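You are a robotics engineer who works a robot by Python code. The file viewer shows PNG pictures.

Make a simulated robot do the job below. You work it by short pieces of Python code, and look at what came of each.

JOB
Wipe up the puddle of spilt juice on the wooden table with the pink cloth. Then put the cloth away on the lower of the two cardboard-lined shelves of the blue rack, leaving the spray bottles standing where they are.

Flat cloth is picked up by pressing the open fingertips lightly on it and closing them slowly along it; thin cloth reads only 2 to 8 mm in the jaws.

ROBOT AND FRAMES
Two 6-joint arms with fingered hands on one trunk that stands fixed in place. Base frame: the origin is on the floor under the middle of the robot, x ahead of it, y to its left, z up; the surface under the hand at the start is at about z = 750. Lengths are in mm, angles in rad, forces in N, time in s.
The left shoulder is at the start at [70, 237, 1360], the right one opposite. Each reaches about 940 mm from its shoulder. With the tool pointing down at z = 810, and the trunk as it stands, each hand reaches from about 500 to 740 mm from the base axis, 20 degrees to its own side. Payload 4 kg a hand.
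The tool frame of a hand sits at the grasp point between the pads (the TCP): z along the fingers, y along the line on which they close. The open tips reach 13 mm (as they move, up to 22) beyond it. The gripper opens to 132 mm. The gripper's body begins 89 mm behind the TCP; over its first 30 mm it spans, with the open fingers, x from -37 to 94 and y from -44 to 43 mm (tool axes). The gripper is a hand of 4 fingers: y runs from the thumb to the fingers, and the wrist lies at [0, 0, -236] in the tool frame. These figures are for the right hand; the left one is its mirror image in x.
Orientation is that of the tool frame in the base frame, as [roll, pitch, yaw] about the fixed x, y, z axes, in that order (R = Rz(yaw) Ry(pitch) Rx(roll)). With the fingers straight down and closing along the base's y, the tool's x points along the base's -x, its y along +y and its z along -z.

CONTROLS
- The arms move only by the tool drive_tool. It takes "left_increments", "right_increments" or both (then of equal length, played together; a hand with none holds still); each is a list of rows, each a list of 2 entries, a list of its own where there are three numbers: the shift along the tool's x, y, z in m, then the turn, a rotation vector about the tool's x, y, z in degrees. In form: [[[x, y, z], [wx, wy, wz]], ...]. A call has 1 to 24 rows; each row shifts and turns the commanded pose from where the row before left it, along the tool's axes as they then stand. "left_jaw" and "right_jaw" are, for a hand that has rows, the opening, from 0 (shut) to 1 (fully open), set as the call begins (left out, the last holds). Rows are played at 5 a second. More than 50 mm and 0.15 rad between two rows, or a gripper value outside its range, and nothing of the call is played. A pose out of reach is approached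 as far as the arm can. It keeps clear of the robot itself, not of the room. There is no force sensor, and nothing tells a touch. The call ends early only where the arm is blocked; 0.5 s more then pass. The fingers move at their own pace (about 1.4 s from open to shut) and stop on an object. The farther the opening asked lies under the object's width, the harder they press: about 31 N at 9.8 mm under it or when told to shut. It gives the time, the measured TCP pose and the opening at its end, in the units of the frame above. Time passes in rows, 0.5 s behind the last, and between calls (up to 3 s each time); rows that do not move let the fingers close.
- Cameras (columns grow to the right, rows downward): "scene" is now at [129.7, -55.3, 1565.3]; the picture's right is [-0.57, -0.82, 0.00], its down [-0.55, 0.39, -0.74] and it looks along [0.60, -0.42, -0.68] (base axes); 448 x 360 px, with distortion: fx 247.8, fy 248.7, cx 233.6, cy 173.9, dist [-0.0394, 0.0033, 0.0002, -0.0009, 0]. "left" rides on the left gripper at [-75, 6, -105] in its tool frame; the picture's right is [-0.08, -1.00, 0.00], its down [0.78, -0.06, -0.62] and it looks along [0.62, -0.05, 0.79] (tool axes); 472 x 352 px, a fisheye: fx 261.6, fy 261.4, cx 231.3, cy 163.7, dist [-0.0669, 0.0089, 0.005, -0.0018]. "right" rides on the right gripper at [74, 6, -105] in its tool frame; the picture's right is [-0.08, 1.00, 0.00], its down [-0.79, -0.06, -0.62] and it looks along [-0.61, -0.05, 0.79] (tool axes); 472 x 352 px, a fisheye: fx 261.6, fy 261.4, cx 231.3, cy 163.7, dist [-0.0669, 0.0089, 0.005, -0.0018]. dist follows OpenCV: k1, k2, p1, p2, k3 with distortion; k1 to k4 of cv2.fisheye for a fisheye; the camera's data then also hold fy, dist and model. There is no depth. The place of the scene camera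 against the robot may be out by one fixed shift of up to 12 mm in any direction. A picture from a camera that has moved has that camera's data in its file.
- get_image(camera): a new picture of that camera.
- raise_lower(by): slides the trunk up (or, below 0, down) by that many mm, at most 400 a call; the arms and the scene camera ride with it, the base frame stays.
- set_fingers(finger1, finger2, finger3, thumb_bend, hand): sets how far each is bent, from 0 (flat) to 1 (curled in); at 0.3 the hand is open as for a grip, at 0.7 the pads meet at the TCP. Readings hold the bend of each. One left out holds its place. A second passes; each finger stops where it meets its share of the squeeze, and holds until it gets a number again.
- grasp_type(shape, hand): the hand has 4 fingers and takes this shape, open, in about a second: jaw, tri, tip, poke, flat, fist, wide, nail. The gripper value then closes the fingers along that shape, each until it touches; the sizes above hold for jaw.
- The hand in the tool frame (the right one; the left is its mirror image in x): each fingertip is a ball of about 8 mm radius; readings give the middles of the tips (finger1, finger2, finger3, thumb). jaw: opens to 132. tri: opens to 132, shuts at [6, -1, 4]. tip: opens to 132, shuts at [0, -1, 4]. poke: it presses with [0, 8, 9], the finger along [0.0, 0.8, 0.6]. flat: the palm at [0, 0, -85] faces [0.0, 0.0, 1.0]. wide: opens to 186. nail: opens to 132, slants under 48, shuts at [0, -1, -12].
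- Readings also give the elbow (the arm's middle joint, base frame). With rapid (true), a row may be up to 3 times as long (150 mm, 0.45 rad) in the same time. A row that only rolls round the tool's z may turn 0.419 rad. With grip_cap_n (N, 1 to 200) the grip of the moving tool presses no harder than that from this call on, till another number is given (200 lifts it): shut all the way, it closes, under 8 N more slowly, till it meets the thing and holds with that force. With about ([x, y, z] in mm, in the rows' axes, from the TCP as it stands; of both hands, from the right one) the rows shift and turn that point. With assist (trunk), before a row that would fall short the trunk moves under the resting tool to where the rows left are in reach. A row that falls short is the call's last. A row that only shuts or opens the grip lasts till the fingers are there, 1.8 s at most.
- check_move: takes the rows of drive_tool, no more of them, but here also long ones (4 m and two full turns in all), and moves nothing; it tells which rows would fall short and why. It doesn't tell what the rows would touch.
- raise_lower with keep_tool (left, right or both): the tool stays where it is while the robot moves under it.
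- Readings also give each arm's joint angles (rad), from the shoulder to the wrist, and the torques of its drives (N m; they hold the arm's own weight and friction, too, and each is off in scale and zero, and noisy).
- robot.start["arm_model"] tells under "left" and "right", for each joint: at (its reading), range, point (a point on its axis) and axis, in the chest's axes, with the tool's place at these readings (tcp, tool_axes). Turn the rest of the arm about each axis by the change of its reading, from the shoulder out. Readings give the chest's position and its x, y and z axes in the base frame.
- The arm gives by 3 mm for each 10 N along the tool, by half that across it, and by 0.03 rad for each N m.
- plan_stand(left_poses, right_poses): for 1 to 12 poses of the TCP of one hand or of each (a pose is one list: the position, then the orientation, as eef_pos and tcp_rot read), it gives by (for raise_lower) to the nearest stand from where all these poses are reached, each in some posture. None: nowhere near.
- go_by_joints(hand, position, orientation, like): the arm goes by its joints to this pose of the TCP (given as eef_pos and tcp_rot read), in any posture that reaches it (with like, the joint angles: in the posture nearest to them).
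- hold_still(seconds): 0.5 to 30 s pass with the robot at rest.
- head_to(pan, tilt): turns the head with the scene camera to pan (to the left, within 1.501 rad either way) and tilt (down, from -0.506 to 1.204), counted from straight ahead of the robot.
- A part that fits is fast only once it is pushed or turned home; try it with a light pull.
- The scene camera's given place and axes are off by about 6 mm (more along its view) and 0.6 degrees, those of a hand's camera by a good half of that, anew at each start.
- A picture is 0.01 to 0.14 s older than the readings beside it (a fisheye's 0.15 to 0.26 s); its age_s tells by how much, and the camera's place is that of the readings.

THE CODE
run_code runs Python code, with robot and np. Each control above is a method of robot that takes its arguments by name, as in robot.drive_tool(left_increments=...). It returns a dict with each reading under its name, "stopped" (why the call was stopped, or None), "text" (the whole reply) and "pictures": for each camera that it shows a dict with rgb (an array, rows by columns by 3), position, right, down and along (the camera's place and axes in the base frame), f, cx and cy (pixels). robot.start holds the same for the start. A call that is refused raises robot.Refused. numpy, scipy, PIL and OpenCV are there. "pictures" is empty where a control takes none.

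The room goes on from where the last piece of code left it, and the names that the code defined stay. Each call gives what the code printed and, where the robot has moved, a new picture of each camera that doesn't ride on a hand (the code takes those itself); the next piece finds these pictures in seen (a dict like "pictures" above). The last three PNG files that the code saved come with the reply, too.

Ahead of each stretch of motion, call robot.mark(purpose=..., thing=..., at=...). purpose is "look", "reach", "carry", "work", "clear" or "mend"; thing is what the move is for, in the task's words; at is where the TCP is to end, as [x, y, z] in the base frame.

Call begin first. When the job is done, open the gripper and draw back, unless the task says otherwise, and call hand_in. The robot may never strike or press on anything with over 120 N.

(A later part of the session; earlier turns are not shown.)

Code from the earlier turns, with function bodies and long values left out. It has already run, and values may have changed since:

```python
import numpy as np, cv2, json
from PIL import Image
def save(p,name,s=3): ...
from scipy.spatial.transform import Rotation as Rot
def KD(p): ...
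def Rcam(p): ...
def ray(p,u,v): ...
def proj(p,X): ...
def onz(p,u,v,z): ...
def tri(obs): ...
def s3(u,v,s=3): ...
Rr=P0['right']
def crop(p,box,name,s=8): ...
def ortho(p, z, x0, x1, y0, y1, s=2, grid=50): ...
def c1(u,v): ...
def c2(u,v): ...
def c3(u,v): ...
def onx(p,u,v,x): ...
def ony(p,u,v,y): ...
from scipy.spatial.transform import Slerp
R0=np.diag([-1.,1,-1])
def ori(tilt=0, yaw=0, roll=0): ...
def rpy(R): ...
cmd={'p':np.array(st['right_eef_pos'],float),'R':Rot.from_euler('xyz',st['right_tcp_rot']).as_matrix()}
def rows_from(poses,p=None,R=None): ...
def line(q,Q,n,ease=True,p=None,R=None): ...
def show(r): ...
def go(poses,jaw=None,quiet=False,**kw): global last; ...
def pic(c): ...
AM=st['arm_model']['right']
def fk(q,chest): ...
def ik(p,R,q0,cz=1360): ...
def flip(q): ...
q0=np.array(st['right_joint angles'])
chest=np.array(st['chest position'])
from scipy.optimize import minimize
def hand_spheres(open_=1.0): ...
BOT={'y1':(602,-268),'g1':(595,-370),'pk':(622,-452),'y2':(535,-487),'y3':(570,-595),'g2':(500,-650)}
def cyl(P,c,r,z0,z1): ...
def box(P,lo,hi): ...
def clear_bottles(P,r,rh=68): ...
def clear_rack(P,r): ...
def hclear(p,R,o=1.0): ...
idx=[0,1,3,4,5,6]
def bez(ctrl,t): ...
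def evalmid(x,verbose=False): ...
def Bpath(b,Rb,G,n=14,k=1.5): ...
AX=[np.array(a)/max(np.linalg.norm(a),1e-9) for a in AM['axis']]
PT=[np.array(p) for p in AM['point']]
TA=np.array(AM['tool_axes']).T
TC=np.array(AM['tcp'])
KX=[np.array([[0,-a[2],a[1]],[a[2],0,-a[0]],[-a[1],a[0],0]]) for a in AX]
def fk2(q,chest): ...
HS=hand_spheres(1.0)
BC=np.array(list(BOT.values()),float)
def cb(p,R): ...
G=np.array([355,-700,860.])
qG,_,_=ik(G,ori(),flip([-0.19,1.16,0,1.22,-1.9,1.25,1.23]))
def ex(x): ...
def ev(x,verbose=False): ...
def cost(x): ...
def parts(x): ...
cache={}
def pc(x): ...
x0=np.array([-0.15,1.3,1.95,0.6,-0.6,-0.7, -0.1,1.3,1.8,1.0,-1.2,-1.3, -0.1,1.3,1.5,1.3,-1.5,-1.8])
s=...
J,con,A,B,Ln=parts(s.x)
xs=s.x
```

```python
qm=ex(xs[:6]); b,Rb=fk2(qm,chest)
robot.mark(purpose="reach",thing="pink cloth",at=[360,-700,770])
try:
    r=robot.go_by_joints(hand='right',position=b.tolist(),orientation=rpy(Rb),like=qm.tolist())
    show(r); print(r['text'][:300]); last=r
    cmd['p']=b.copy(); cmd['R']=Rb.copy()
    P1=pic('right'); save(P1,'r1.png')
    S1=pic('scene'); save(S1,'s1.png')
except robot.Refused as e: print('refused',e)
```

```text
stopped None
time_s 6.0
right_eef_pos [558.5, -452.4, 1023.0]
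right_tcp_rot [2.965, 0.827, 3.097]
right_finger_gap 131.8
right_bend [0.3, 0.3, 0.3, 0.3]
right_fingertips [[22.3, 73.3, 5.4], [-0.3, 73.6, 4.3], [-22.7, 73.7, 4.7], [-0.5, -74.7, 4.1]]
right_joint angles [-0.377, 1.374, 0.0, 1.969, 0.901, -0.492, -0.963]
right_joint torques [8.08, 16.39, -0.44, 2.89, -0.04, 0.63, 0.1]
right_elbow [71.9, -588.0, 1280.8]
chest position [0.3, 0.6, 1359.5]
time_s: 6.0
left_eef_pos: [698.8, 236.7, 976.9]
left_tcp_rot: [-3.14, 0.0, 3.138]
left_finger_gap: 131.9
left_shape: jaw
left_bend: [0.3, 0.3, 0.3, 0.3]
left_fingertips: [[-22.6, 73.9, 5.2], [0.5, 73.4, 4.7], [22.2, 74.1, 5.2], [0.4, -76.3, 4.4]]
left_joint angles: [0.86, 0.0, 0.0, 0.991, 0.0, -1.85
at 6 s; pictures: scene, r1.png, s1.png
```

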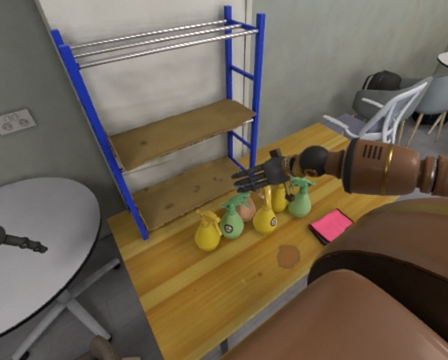

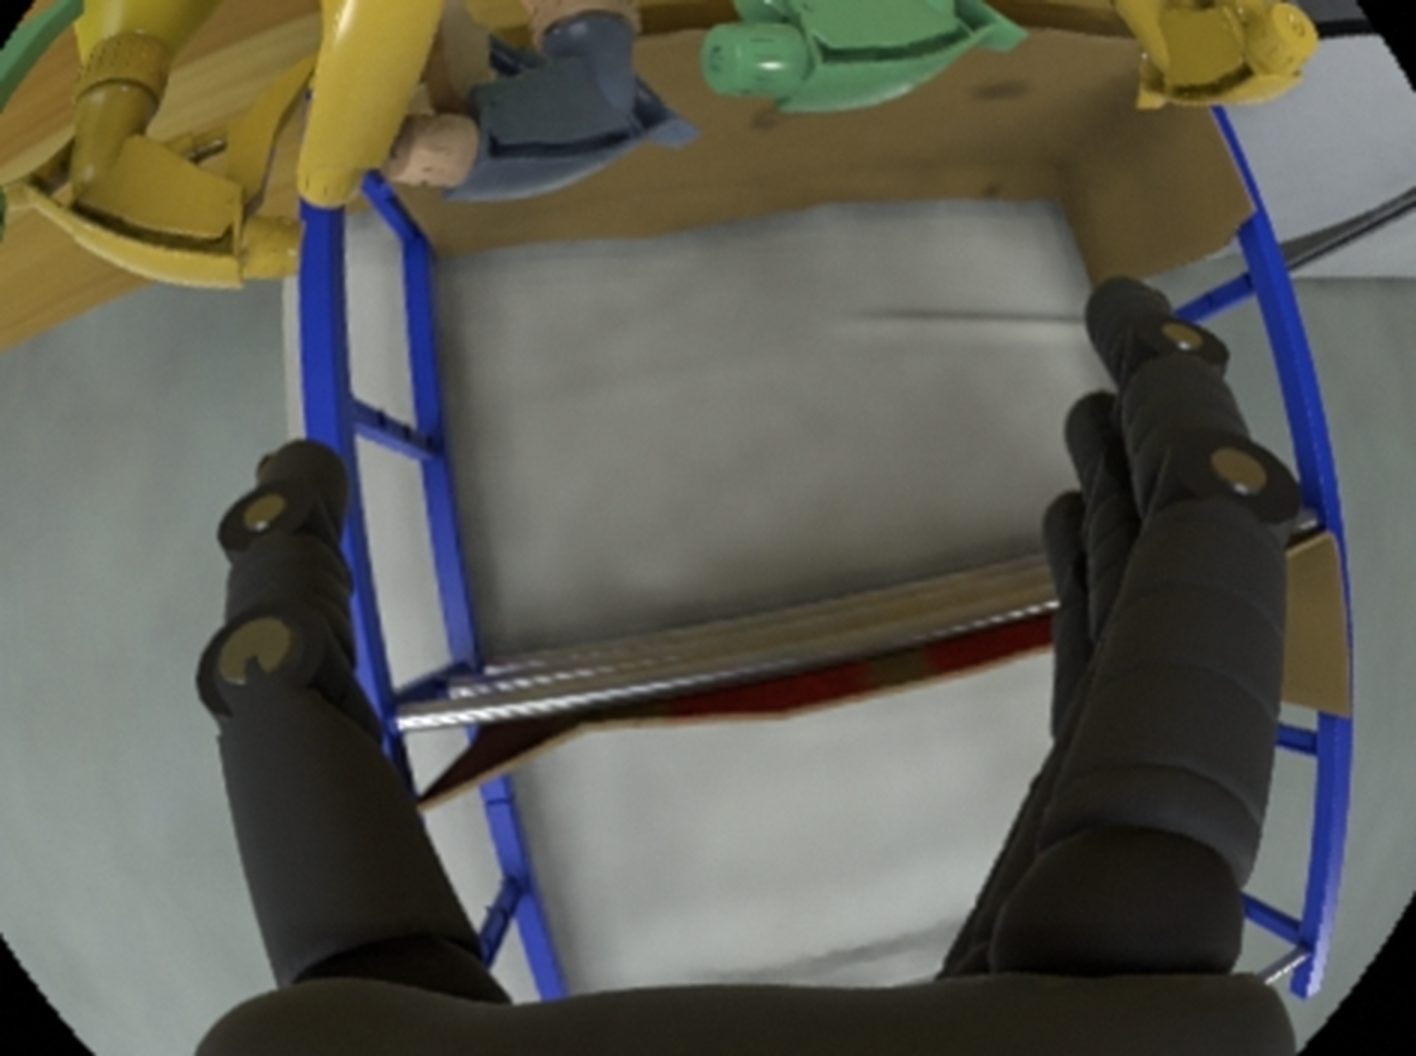

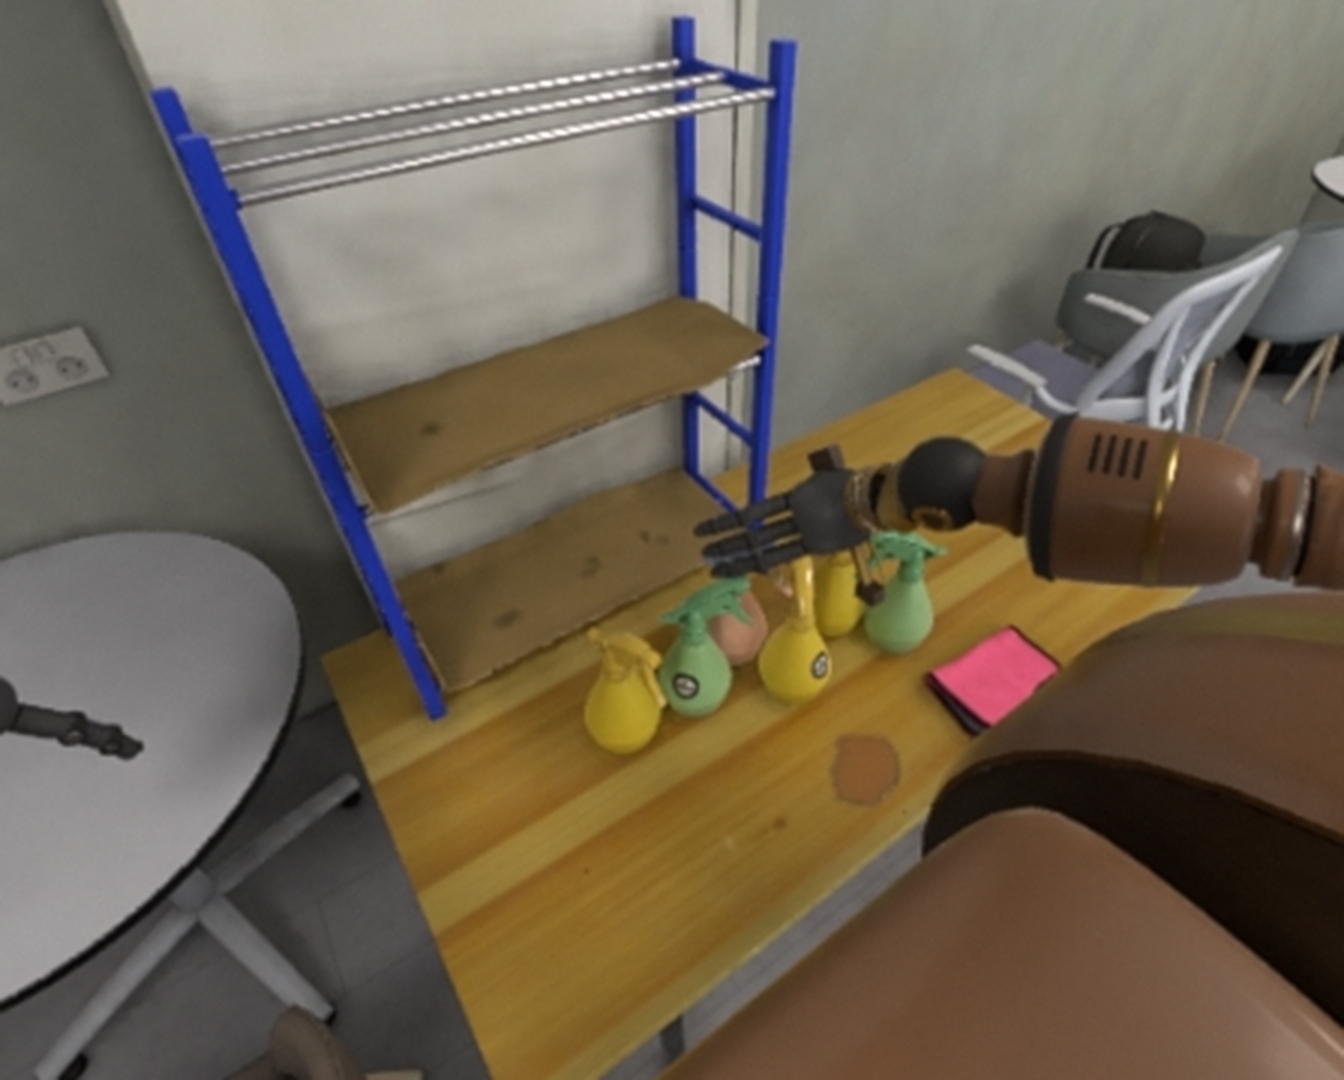

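```python
qm=ex(xs[:6]);qc=ex(xs[6:12]);qd=ex(xs[12:])
n=15; Bp=[]
for i in range(1,n+1):
    t=i/n; t=0.6*t+0.4*(3*t*t-2*t**3); Bp.append(fk2(bez([qm,qc,qd,qG],t),chest))
Bp[-1]=(G.copy(),R0.copy())
rows=rows_from(Bp); print([ (round(np.linalg.norm(r[0])*1000),round(np.radians(np.linalg.norm(r[1])),2)) for r in rows])
t=robot.check_move(right_increments=rows)['text']; print(t)
if 'fall short' not in t:
    go(Bp,jaw=0.8)
    P2=pic('right'); save(P2,'r2.png'); S2=pic('scene'); save(S2,'s2.png')
```

```text
[(14, np.float64(0.09)), (17, np.float64(0.11)), (22, np.float64(0.12)), (26, np.float64(0.13)), (30, np.float64(0.13)), (32, np.float64(0.13)), (32, np.float64(0.11)), (31, np.float64(0.1)), (29, np.float64(0.07)), (29, np.float64(0.04)), (30, np.float64(0.02)), (31, np.float64(0.02)), (31, np.float64(0.04)), (29, np.float64(0.05)), (25, np.float64(0.06))]
every row is in reach
right fingertips at the last pose, as now bent (base frame): [[332.0, -626.0, 855.0], [355.0, -626.0, 855.0], [378.0, -626.0, 855.0], [355.0, -775.0, 856.0]]
stopped None
time_s 10.1
right_eef_pos [350.1, -702.8, 860.2]
right_tcp_rot [-3.14, -0.001, -3.139]
right_finger_gap 103.5
right_bend [0.38, 0.38, 0.38, 0.39]
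right_fingertips [[23.1, 61.1, 4.6], [0.3, 60.9, 5.5], [-23.5, 60.8, 5.1], [-0.1, -62.2, 3.7]]
right_joint angles [-0.304, 1.227, 0.0, 1.253, 1.339, -1.176, -1.895]
right_joint torques [5.78, 20.15, -0.48, 2.01, 0.06, 0.0, 0.08]
right_elbow [67.1, -575.0, 1234.6]
chest position [0.3, 0.4, 1359.5]
cmd [ 355. -700.  860.] err [-4.9 -2.8  0.2]
at 10 s; pictures: scene, r2.png, s2.png
```

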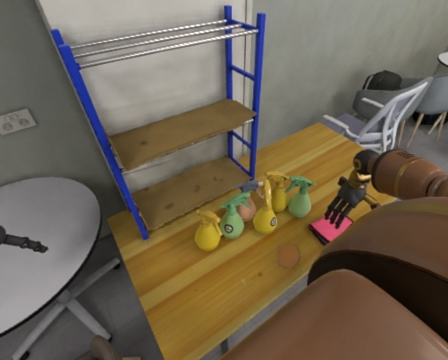

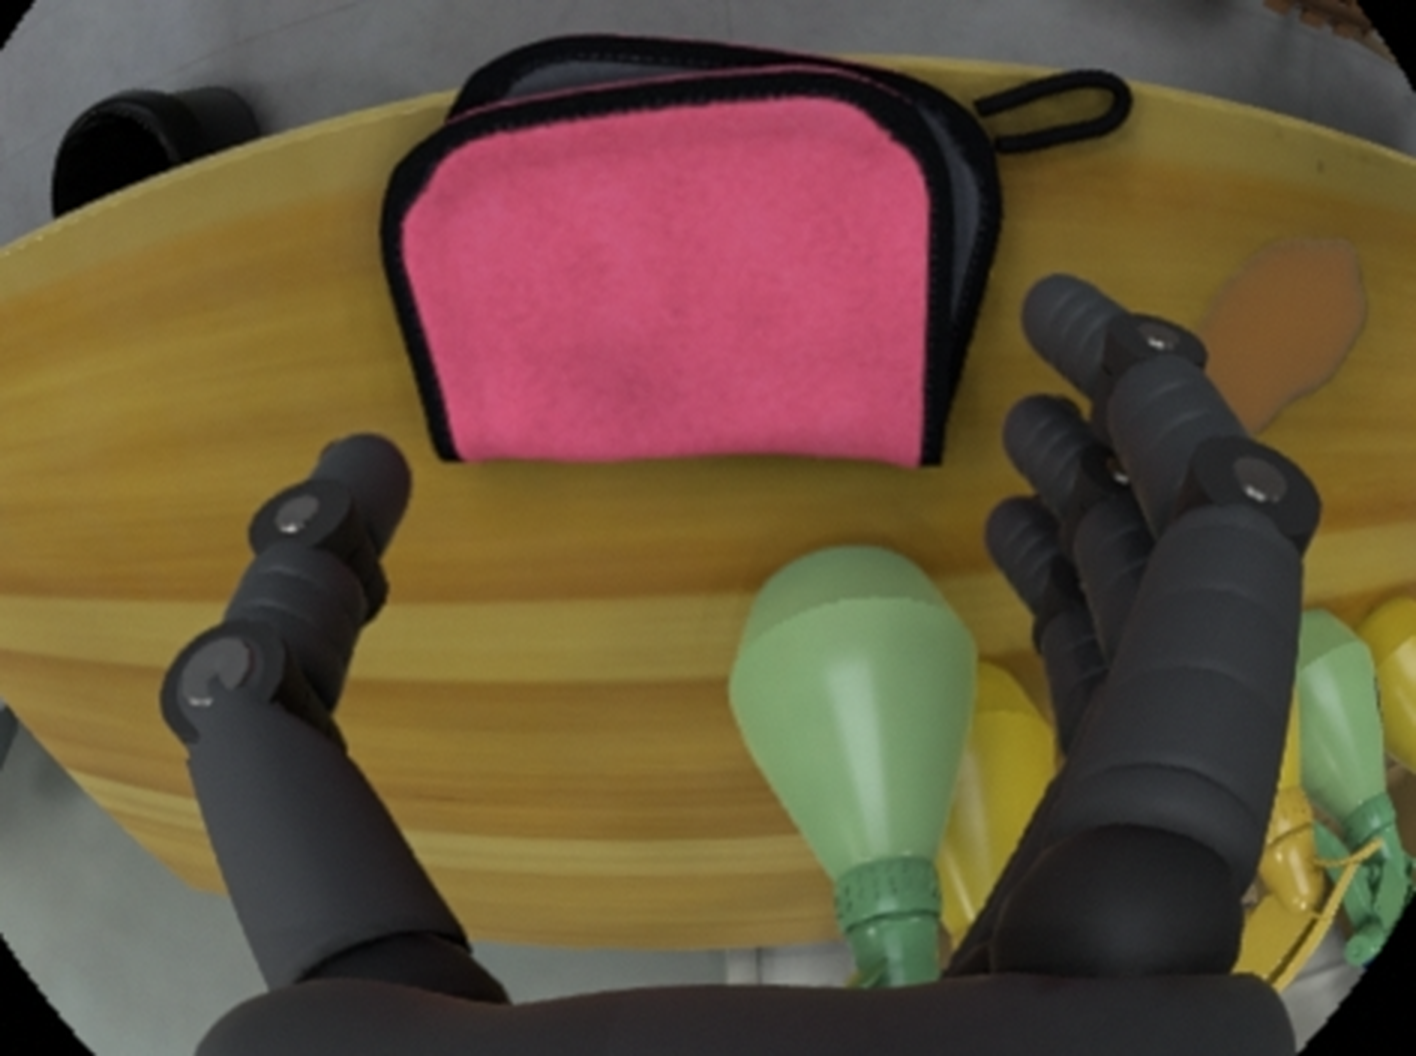

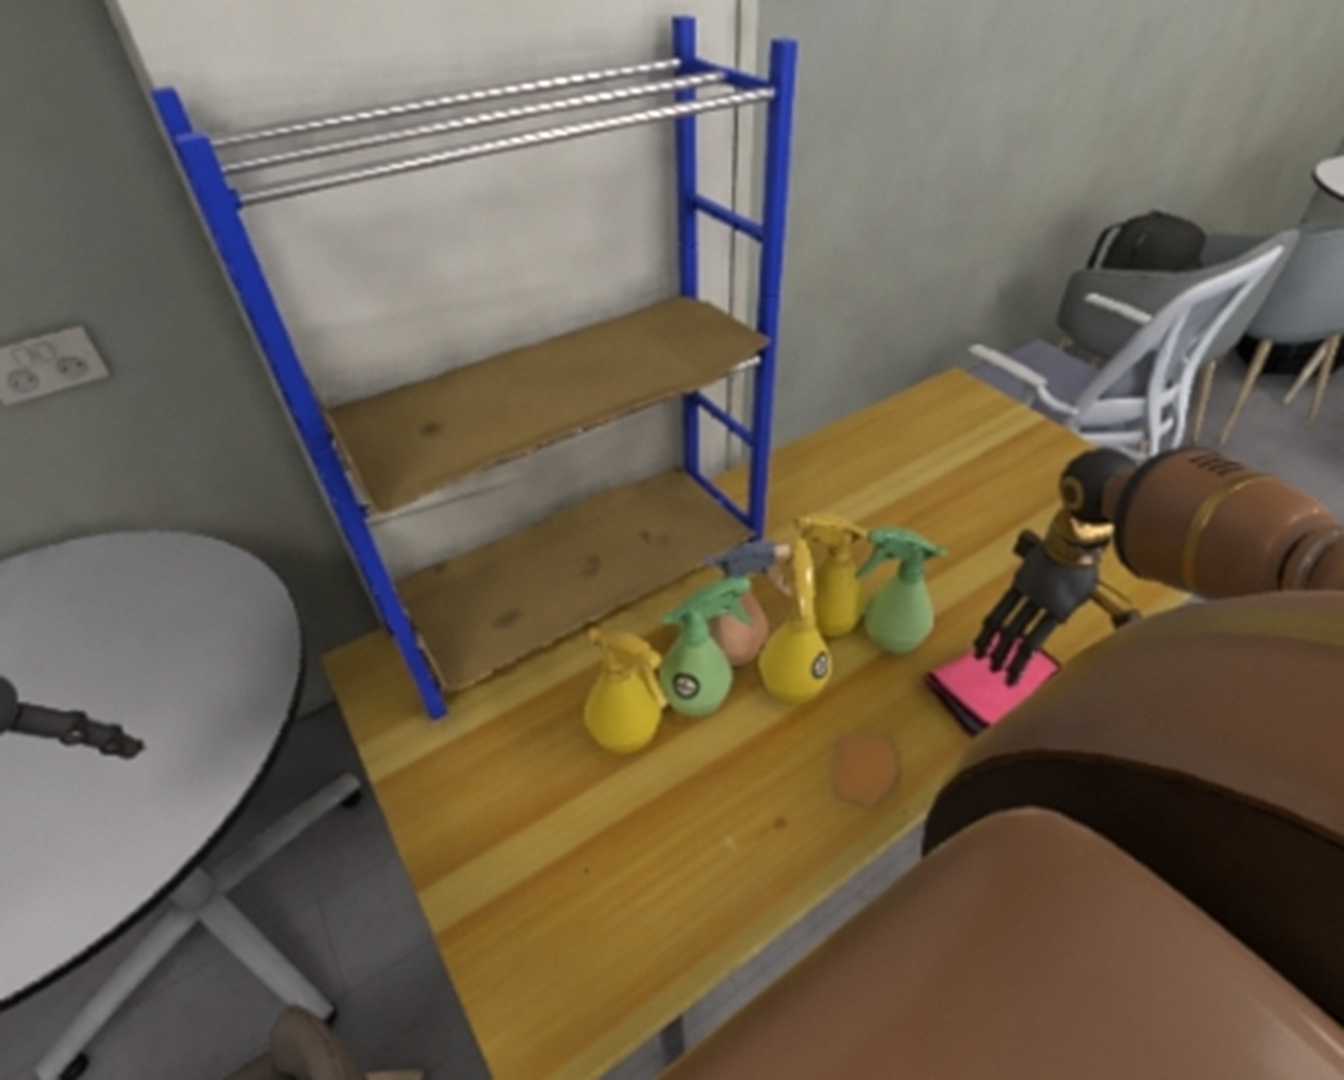

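```python
r=robot.get_image(camera='right'); show(r); P2=r['pictures']['right']; print(P2['position'],P2['along'])
for k,(a,b) in {'pink corner near':((540,497),(918,465)),'pink corner far':((203,543),(462,461)),'loop tip':((683,35),(1125,95)),'loop root a':((522,110),(977,108)),'loop root b':((550,142),(998,146)),'speck':((1050,3),(1320,166)),'pink notch':((145,285),(404,225)),'pink top':((395,148),(845,100))}.items():
    print(k,tri([(Rr,*c2(*a)),(P2,*s3(*b))]))
a=np.hstack([ortho(Rr,750,270,470,-830,-560,s=2.5),ortho(P2,750,270,470,-830,-560,s=2.5)])
b=np.hstack([ortho(Rr,768,270,470,-830,-560,s=2.5),ortho(P2,768,270,470,-830,-560,s=2.5)])
Image.fromarray(np.vstack([a,b])).save('o1.png')
crop(P2,(110,0,390,170),'c1.png',5)
```

```text
stopped None
time_s None
right_eef_pos None
right_tcp_rot None
right_finger_gap None
right_bend None
right_fingertips None
right_joint angles None
right_joint torques None
right_elbow None
chest position None
[ 276.7 -697.   965.5] [ 0.6134 -0.047  -0.7885]
pink corner near (array([ 425.5, -636.8,  768.3]), [0.8, 0.8])
pink corner far (array([ 416.4, -785. ,  762.5]), [0.5, 0.5])
loop tip (array([ 304. , -572. ,  753.9]), [1.5, 1.5])
loop root a (array([ 312.9, -621.6,  755. ]), [1.1, 1.1])
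loop root b (array([ 324.3, -614.7,  754.9]), [1.4, 1.4])
speck (array([ 313.9, -477.9,  752.3]), [0.8, 0.8])
pink notch (array([ 327.3, -781.3,  760.4]), [6.5, 6.5])
pink top (array([ 311. , -660.9,  761.8]), [1.3, 1.3])
at 10 s; pictures: o1.png, c1.png
```

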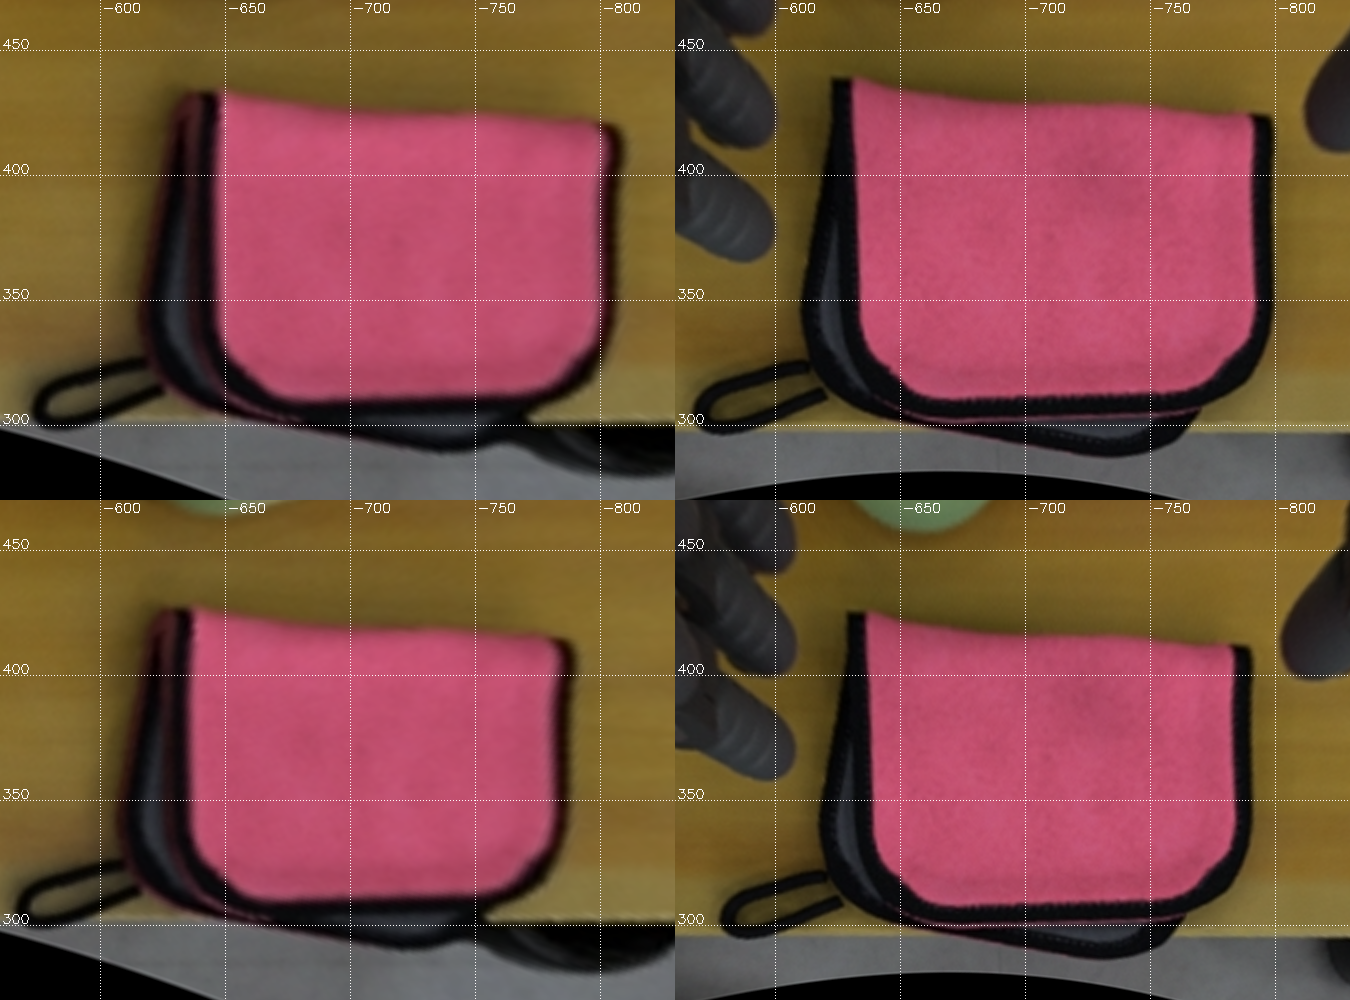

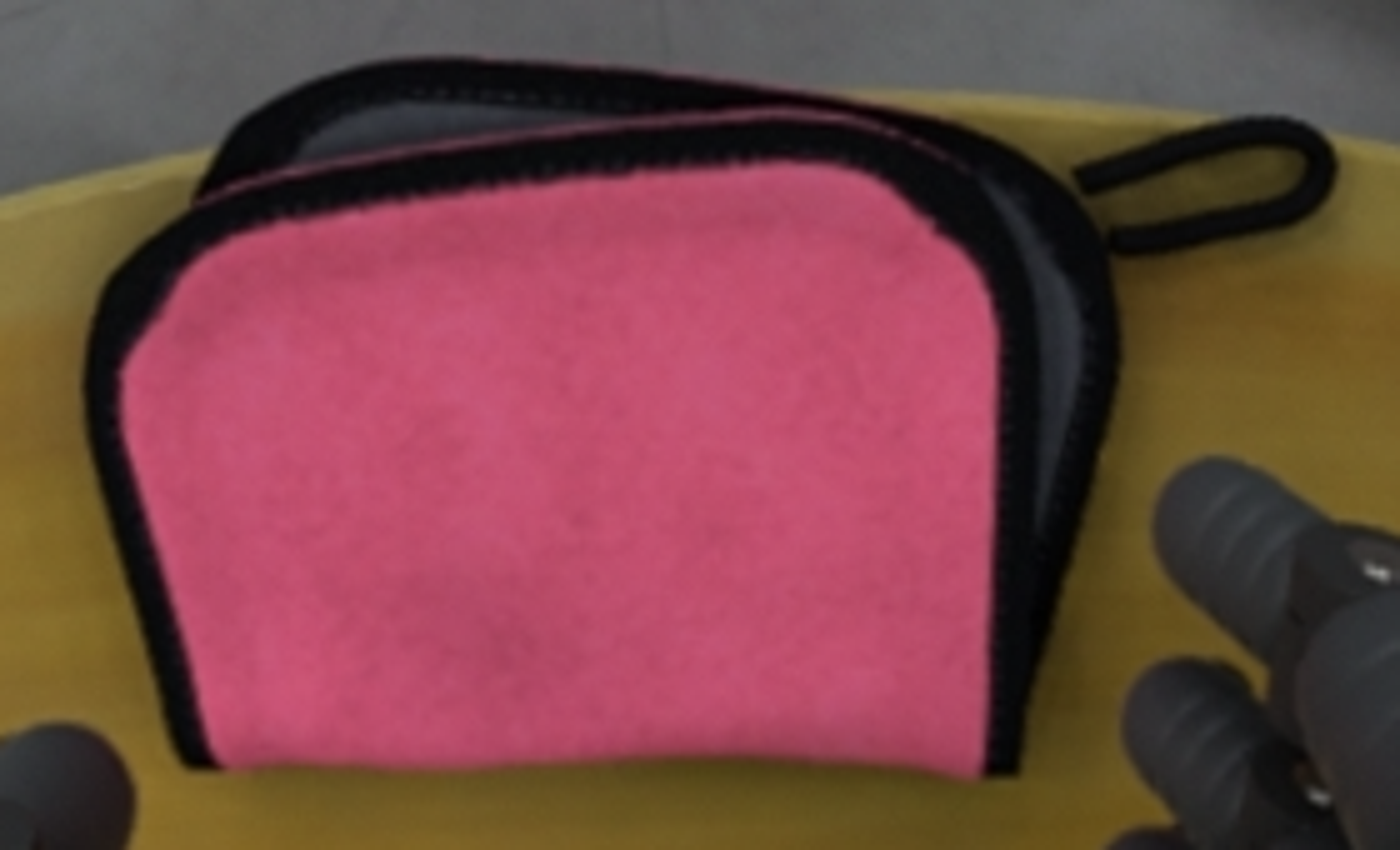

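```python
go(line([365,-703,778],R0,7))
P3=pic('right'); save(P3,'r3.png')
```

```text
stopped None
time_s 12.4
right_eef_pos [364.8, -705.2, 777.8]
right_tcp_rot [-3.141, 0.001, -3.139]
right_finger_gap 103.5
right_bend [0.38, 0.38, 0.38, 0.39]
right_fingertips [[23.1, 61.1, 4.6], [0.3, 60.9, 5.5], [-23.5, 60.8, 5.1], [-0.1, -62.2, 3.7]]
right_joint angles [0.007, 0.934, 0.0, 0.955, 1.025, -1.227, -2.087]
right_joint torques [7.28, 19.72, -0.51, 3.99, -0.05, -0.11, 0.14]
right_elbow [101.6, -522.9, 1145.9]
chest position [0.2, 0.5, 1359.5]
cmd [ 365. -703.  778.] err [-0.2 -2.2 -0.2]
at 13 s; pictures: scene, r3.png
```

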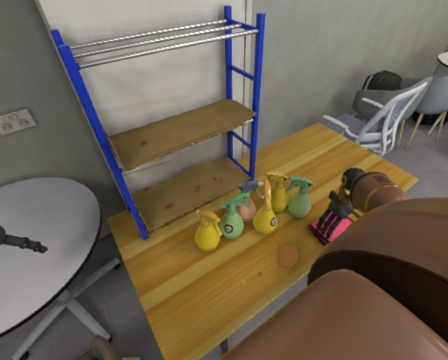

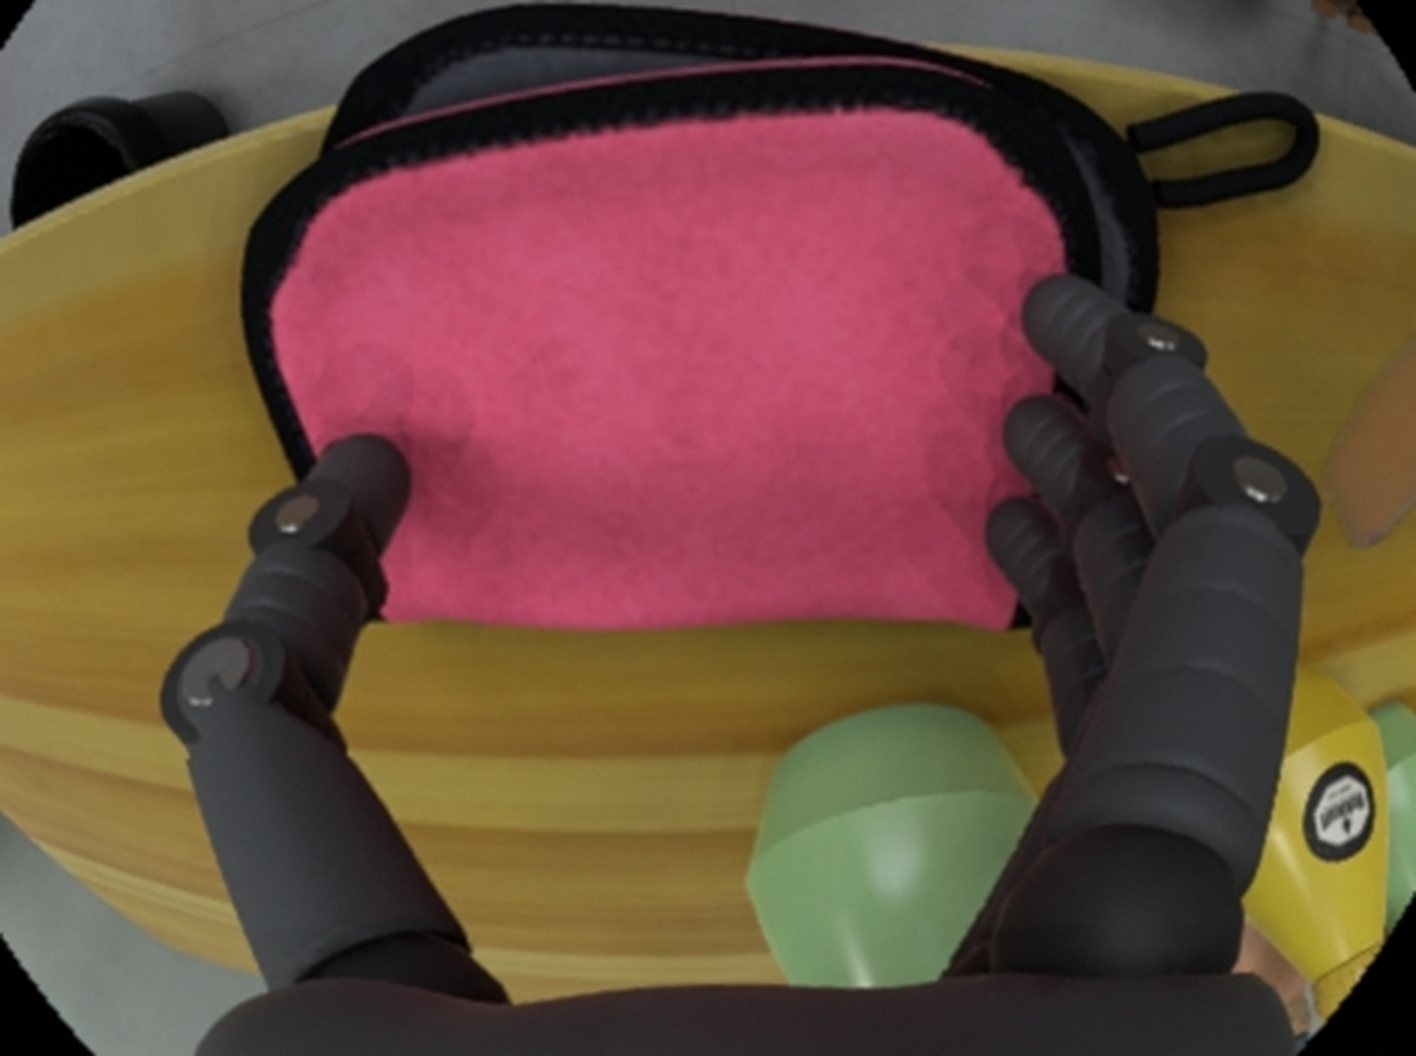

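```python
go(line([365,-704,769],R0,3))
P4=pic('right'); save(P4,'r4.png')
```

```text
stopped None
time_s 14.2
right_eef_pos [364.8, -703.6, 769.4]
right_tcp_rot [-3.141, 0.001, -3.137]
right_finger_gap 103.5
right_bend [0.38, 0.38, 0.38, 0.39]
right_fingertips [[23.1, 61.1, 4.6], [0.3, 60.9, 5.5], [-23.5, 60.8, 5.1], [-0.1, -62.2, 3.7]]
right_joint angles [0.035, 0.911, 0.0, 0.913, 1.002, -1.218, -2.114]
right_joint torques [7.58, 18.73, -0.42, 3.99, 0.05, -0.01, 0.15]
right_elbow [108.7, -520.5, 1141.3]
chest position [-0.2, 0.9, 1359.6]
cmd [ 365. -704.  769.] err [-0.2  0.4  0.4]
at 14 s; pictures: scene, r4.png
```

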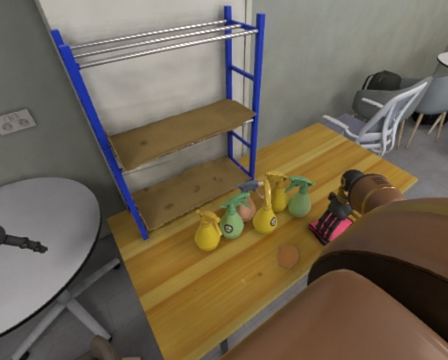

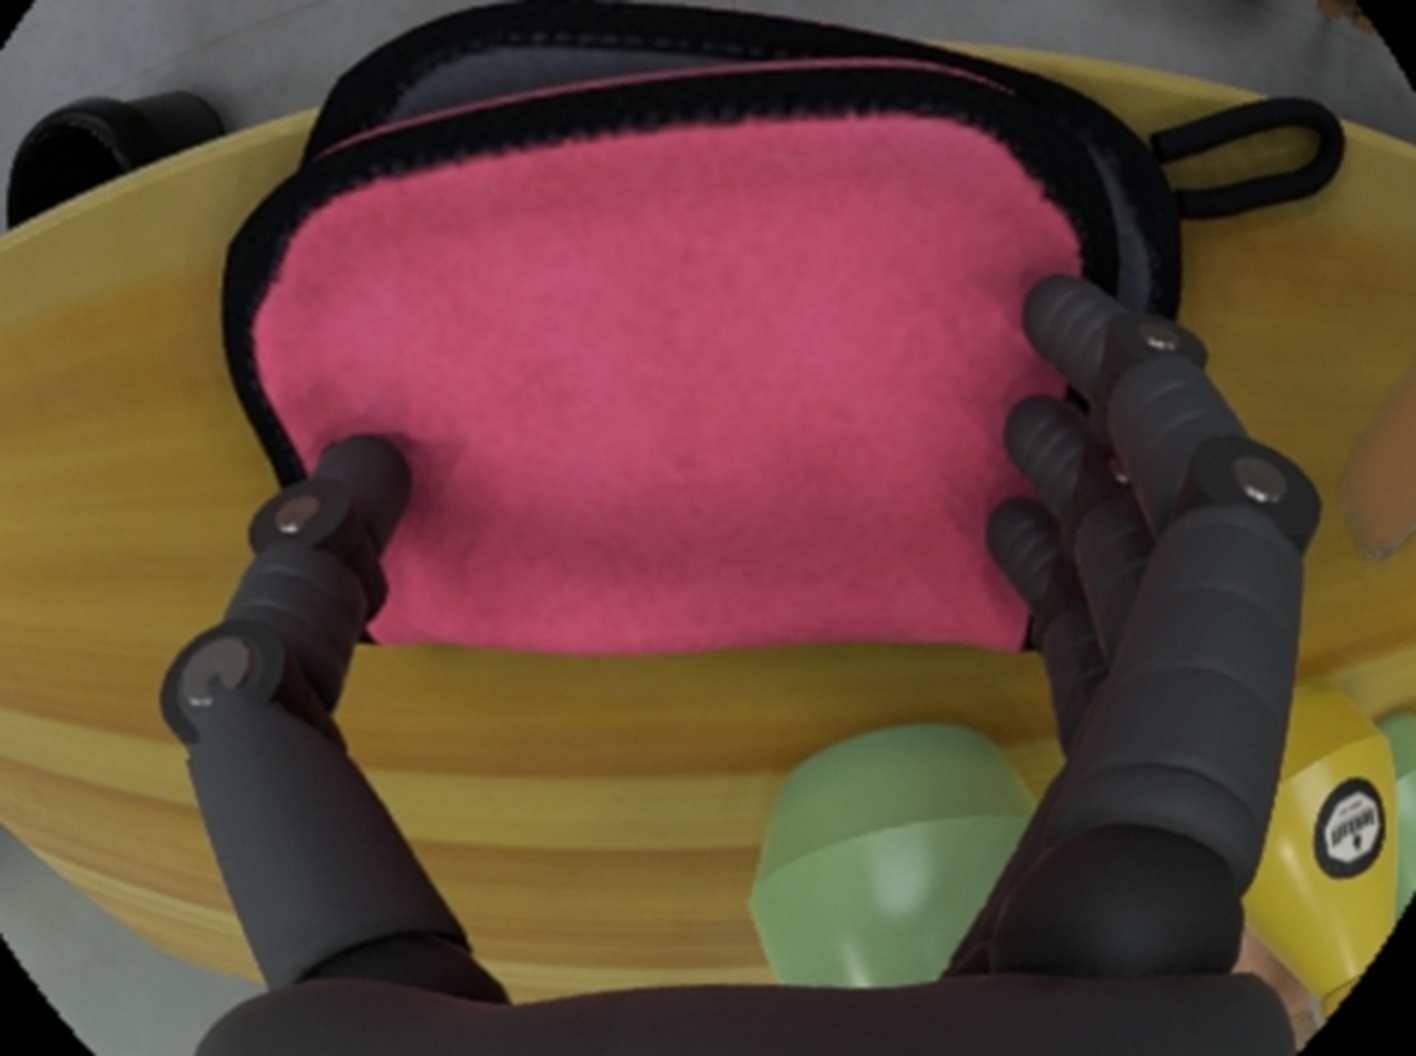

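```python
go(line([365,-704,765.5],R0,1))
P5=pic('right'); save(P5,'r5.png',2)
go([(cmd['p'].copy(),R0)]*8,jaw=0.0,grip_cap_n=7)
P6=pic('right'); save(P6,'r6.png')
```

```text
stopped None
time_s 15.4
right_eef_pos [365.5, -704.3, 768.8]
right_tcp_rot [3.137, -0.001, -3.137]
right_finger_gap 105.7
right_bend [0.38, 0.38, 0.38, 0.38]
right_fingertips [[23.1, 61.1, 4.6], [-0.2, 60.1, 5.3], [-23.5, 60.8, 5.1], [-0.2, -61.9, 4.2]]
right_joint angles [0.042, 0.908, 0.0, 0.902, 1.0, -1.218, -2.122]
right_joint torques [6.34, 17.0, -0.38, 4.27, 0.0, 0.34, 0.2]
right_elbow [111.8, -518.5, 1140.2]
chest position [-1.0, 0.8, 1358.8]
cmd [ 365.  -704.   765.5] err [ 0.5 -0.3  3.3]
stopped None
time_s 18.0
right_eef_pos [366.9, -703.3, 769.6]
right_tcp_rot [3.135, 0.001, -3.139]
right_finger_gap 67.1
right_bend [0.5, 0.51, 0.51, 0.47]
right_fingertips [[22.9, 41.4, 4.8], [0.0, 39.9, 5.0], [-23.4, 39.9, 5.2], [-0.9, -46.1, 2.4]]
right_joint angles [0.044, 0.906, 0.0, 0.904, 1.0, -1.218, -2.121]
right_joint torques [5.58, 18.06, -0.49, 3.33, -0.37, 0.19, 0.16]
right_elbow [111.8, -518.5, 1140.2]
chest position [-0.7, 0.8, 1358.7]
cmd [ 365.  -704.   765.5] err [1.9 0.7 4.1]
at 18 s; pictures: scene, r5.png, r6.png
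```

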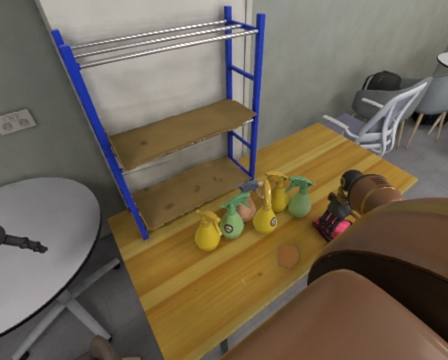

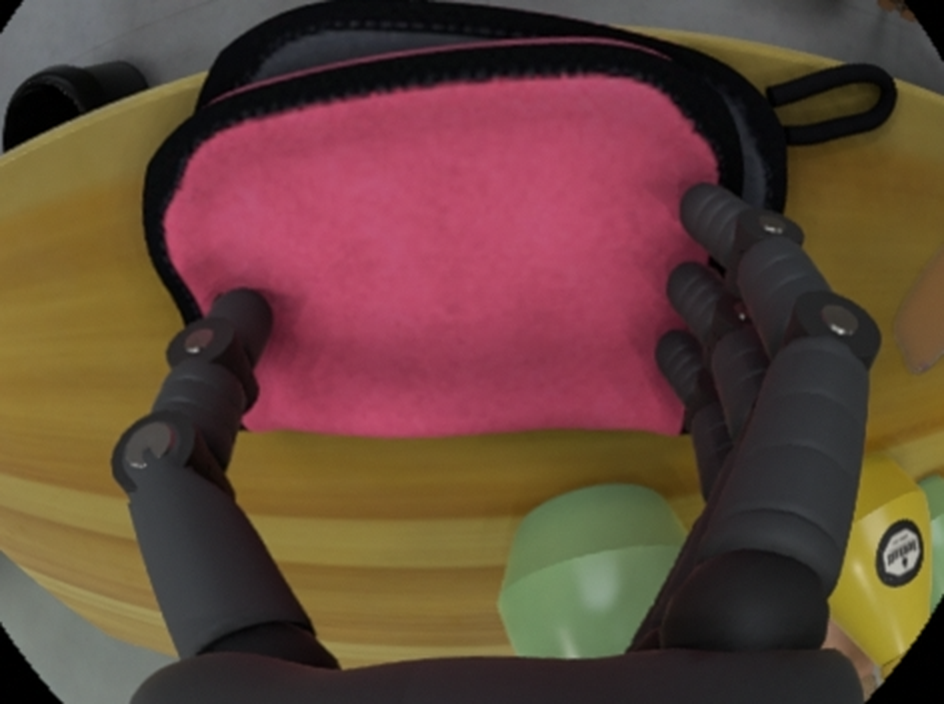

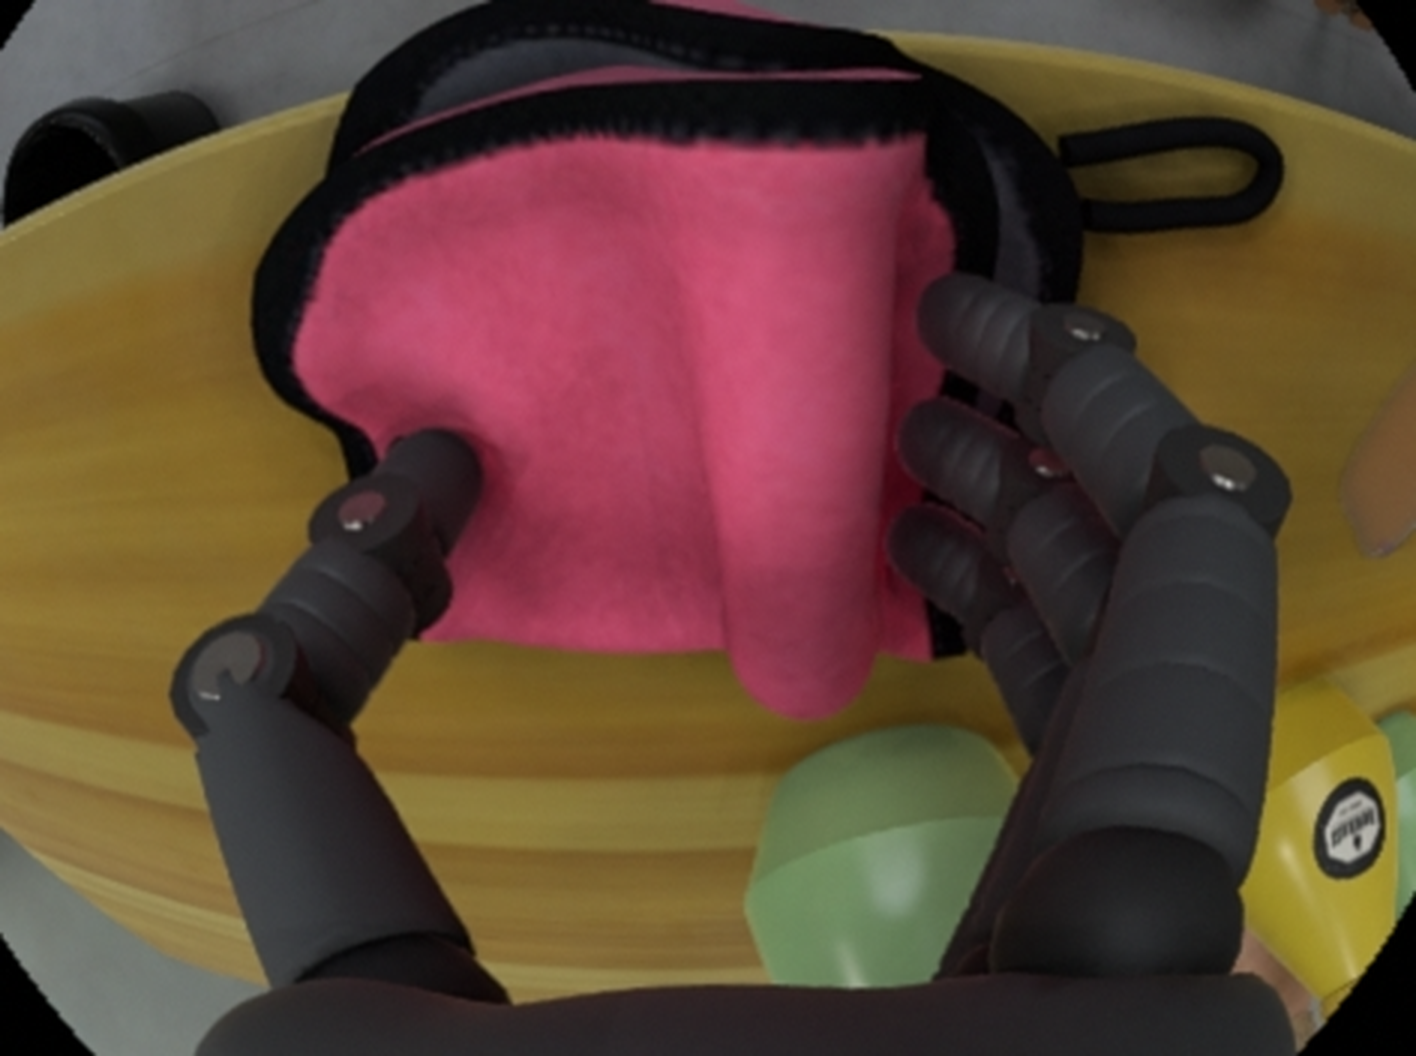

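```python
go(line([365,-704,766.5],R0,6),jaw=0.0,grip_cap_n=30)
P7=pic('right'); save(P7,'r7.png')
```

```text
stopped None
time_s 22.5
right_eef_pos [365.8, -704.4, 769.8]
right_tcp_rot [3.141, 0.003, -3.14]
right_finger_gap 9.9
right_bend [0.74, 0.71, 0.74, 0.62]
right_fingertips [[23.4, -1.1, 2.2], [0.1, 6.8, 5.1], [-22.3, -0.9, 3.3], [0.5, -21.5, 1.1]]
right_joint angles [0.037, 0.909, 0.0, 0.911, 1.0, -1.215, -2.117]
right_joint torques [6.21, 18.2, -0.45, 3.11, -0.08, -0.16, 0.13]
right_elbow [106.9, -521.5, 1139.8]
chest position [1.1, 0.5, 1359.5]
cmd [ 365.  -704.   766.5] err [ 0.8 -0.4  3.3]
at 23 s; pictures: scene, r7.png
```

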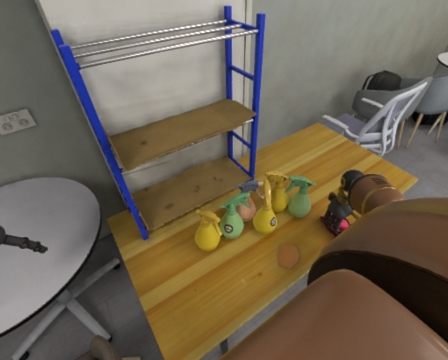

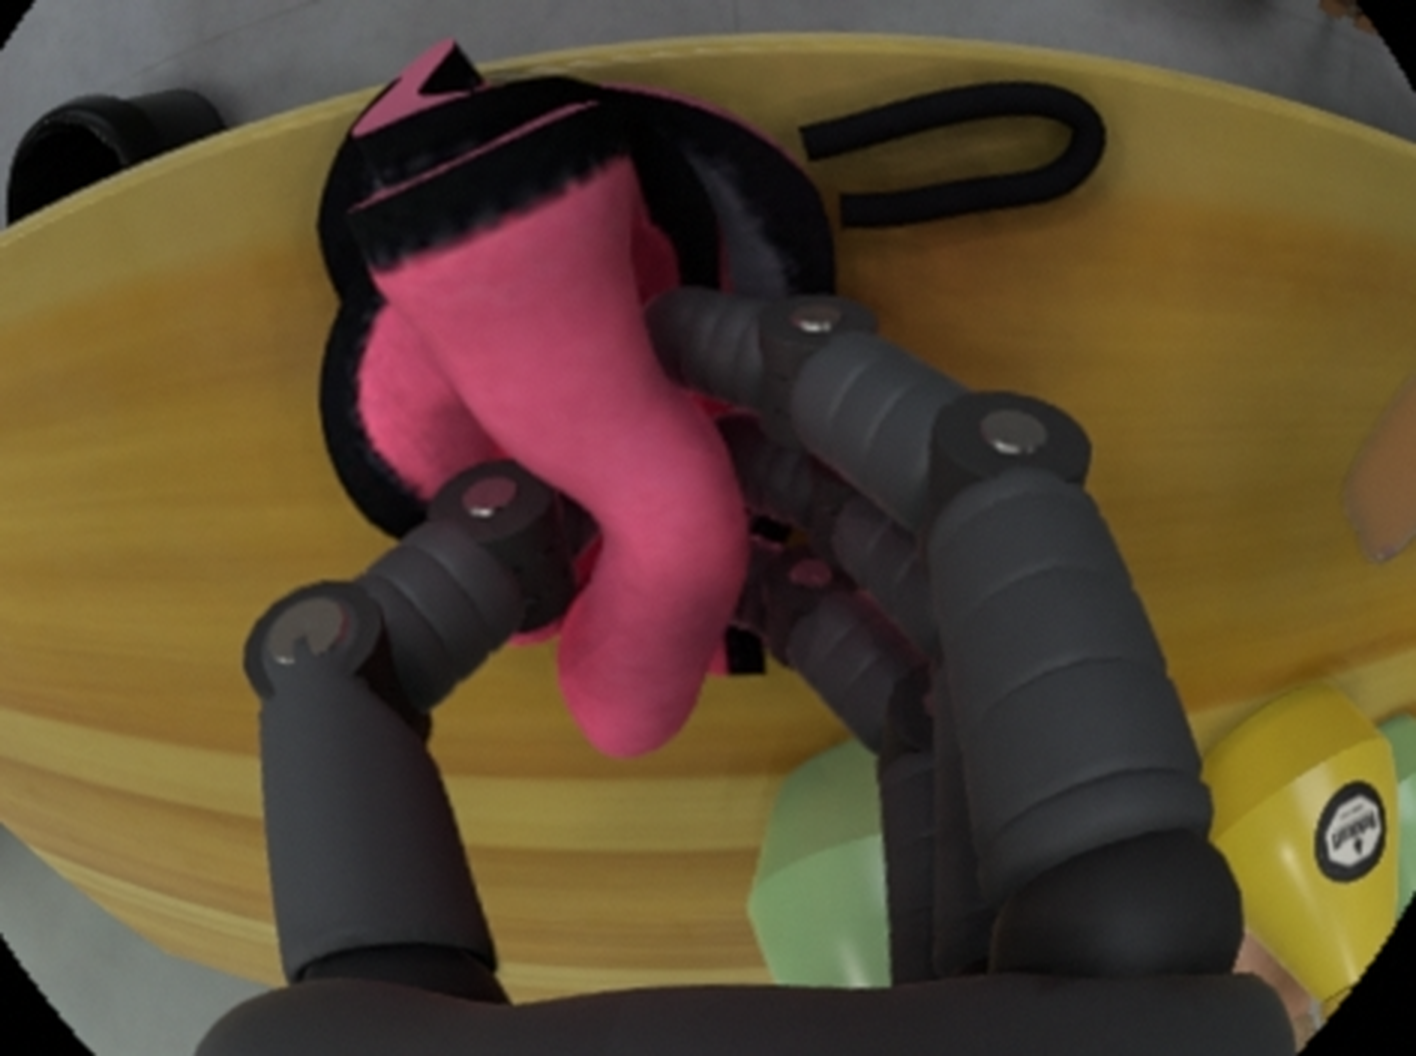

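```python
def curve(ctrl,n,Q=None,ease=0.5):
    ctrl=[cmd['p'].copy()]+[np.array(c,float) for c in ctrl]
    ts=np.linspace(0,1,200); P=np.array([bez(ctrl,t) for t in ts]); s=np.r_[0,np.cumsum(np.linalg.norm(np.diff(P,axis=0),axis=1))]; s/=s[-1]
    Q=cmd['R'] if Q is None else Q; sl=Slerp([0,1],Rot.from_matrix([cmd['R'],Q])); out=[]
    for i in range(1,n+1):
        t=i/n; t=min((1-ease)*t+ease*(3*t*t-2*t**3),1)
        out.append((bez(ctrl,np.interp(t,s,ts)),sl(t).as_matrix()))
    return out
robot.mark(purpose="carry",thing="pink cloth to the puddle",at=[386,-570,785])
go(curve([[365,-702,815],[370,-610,815],[384,-572,790]],10))
P8=pic('right'); save(P8,'r8.png'); S8=pic('scene'); crop(S8,(240,170,380,290),'c1.png',8)
```

```text
stopped None
time_s 24.9
right_eef_pos [383.2, -573.6, 791.9]
right_tcp_rot [3.141, -0.003, -3.137]
right_finger_gap 10.3
right_bend [0.74, 0.71, 0.74, 0.62]
right_fingertips [[23.4, -1.1, 2.2], [0.1, 6.8, 5.1], [-23.1, -2.3, 2.9], [0.5, -21.5, 1.1]]
right_joint angles [-0.173, 0.89, 0.0, 1.443, 0.913, -1.321, -1.677]
right_joint torques [7.01, 16.47, -0.44, 5.23, -0.07, -0.07, 0.19]
right_elbow [62.7, -514.8, 1131.6]
chest position [1.3, 0.1, 1359.5]
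cmd [ 384. -572.  790.] err [-0.8 -1.6  1.9]
at 26 s; pictures: scene, r8.png, c1.png
```

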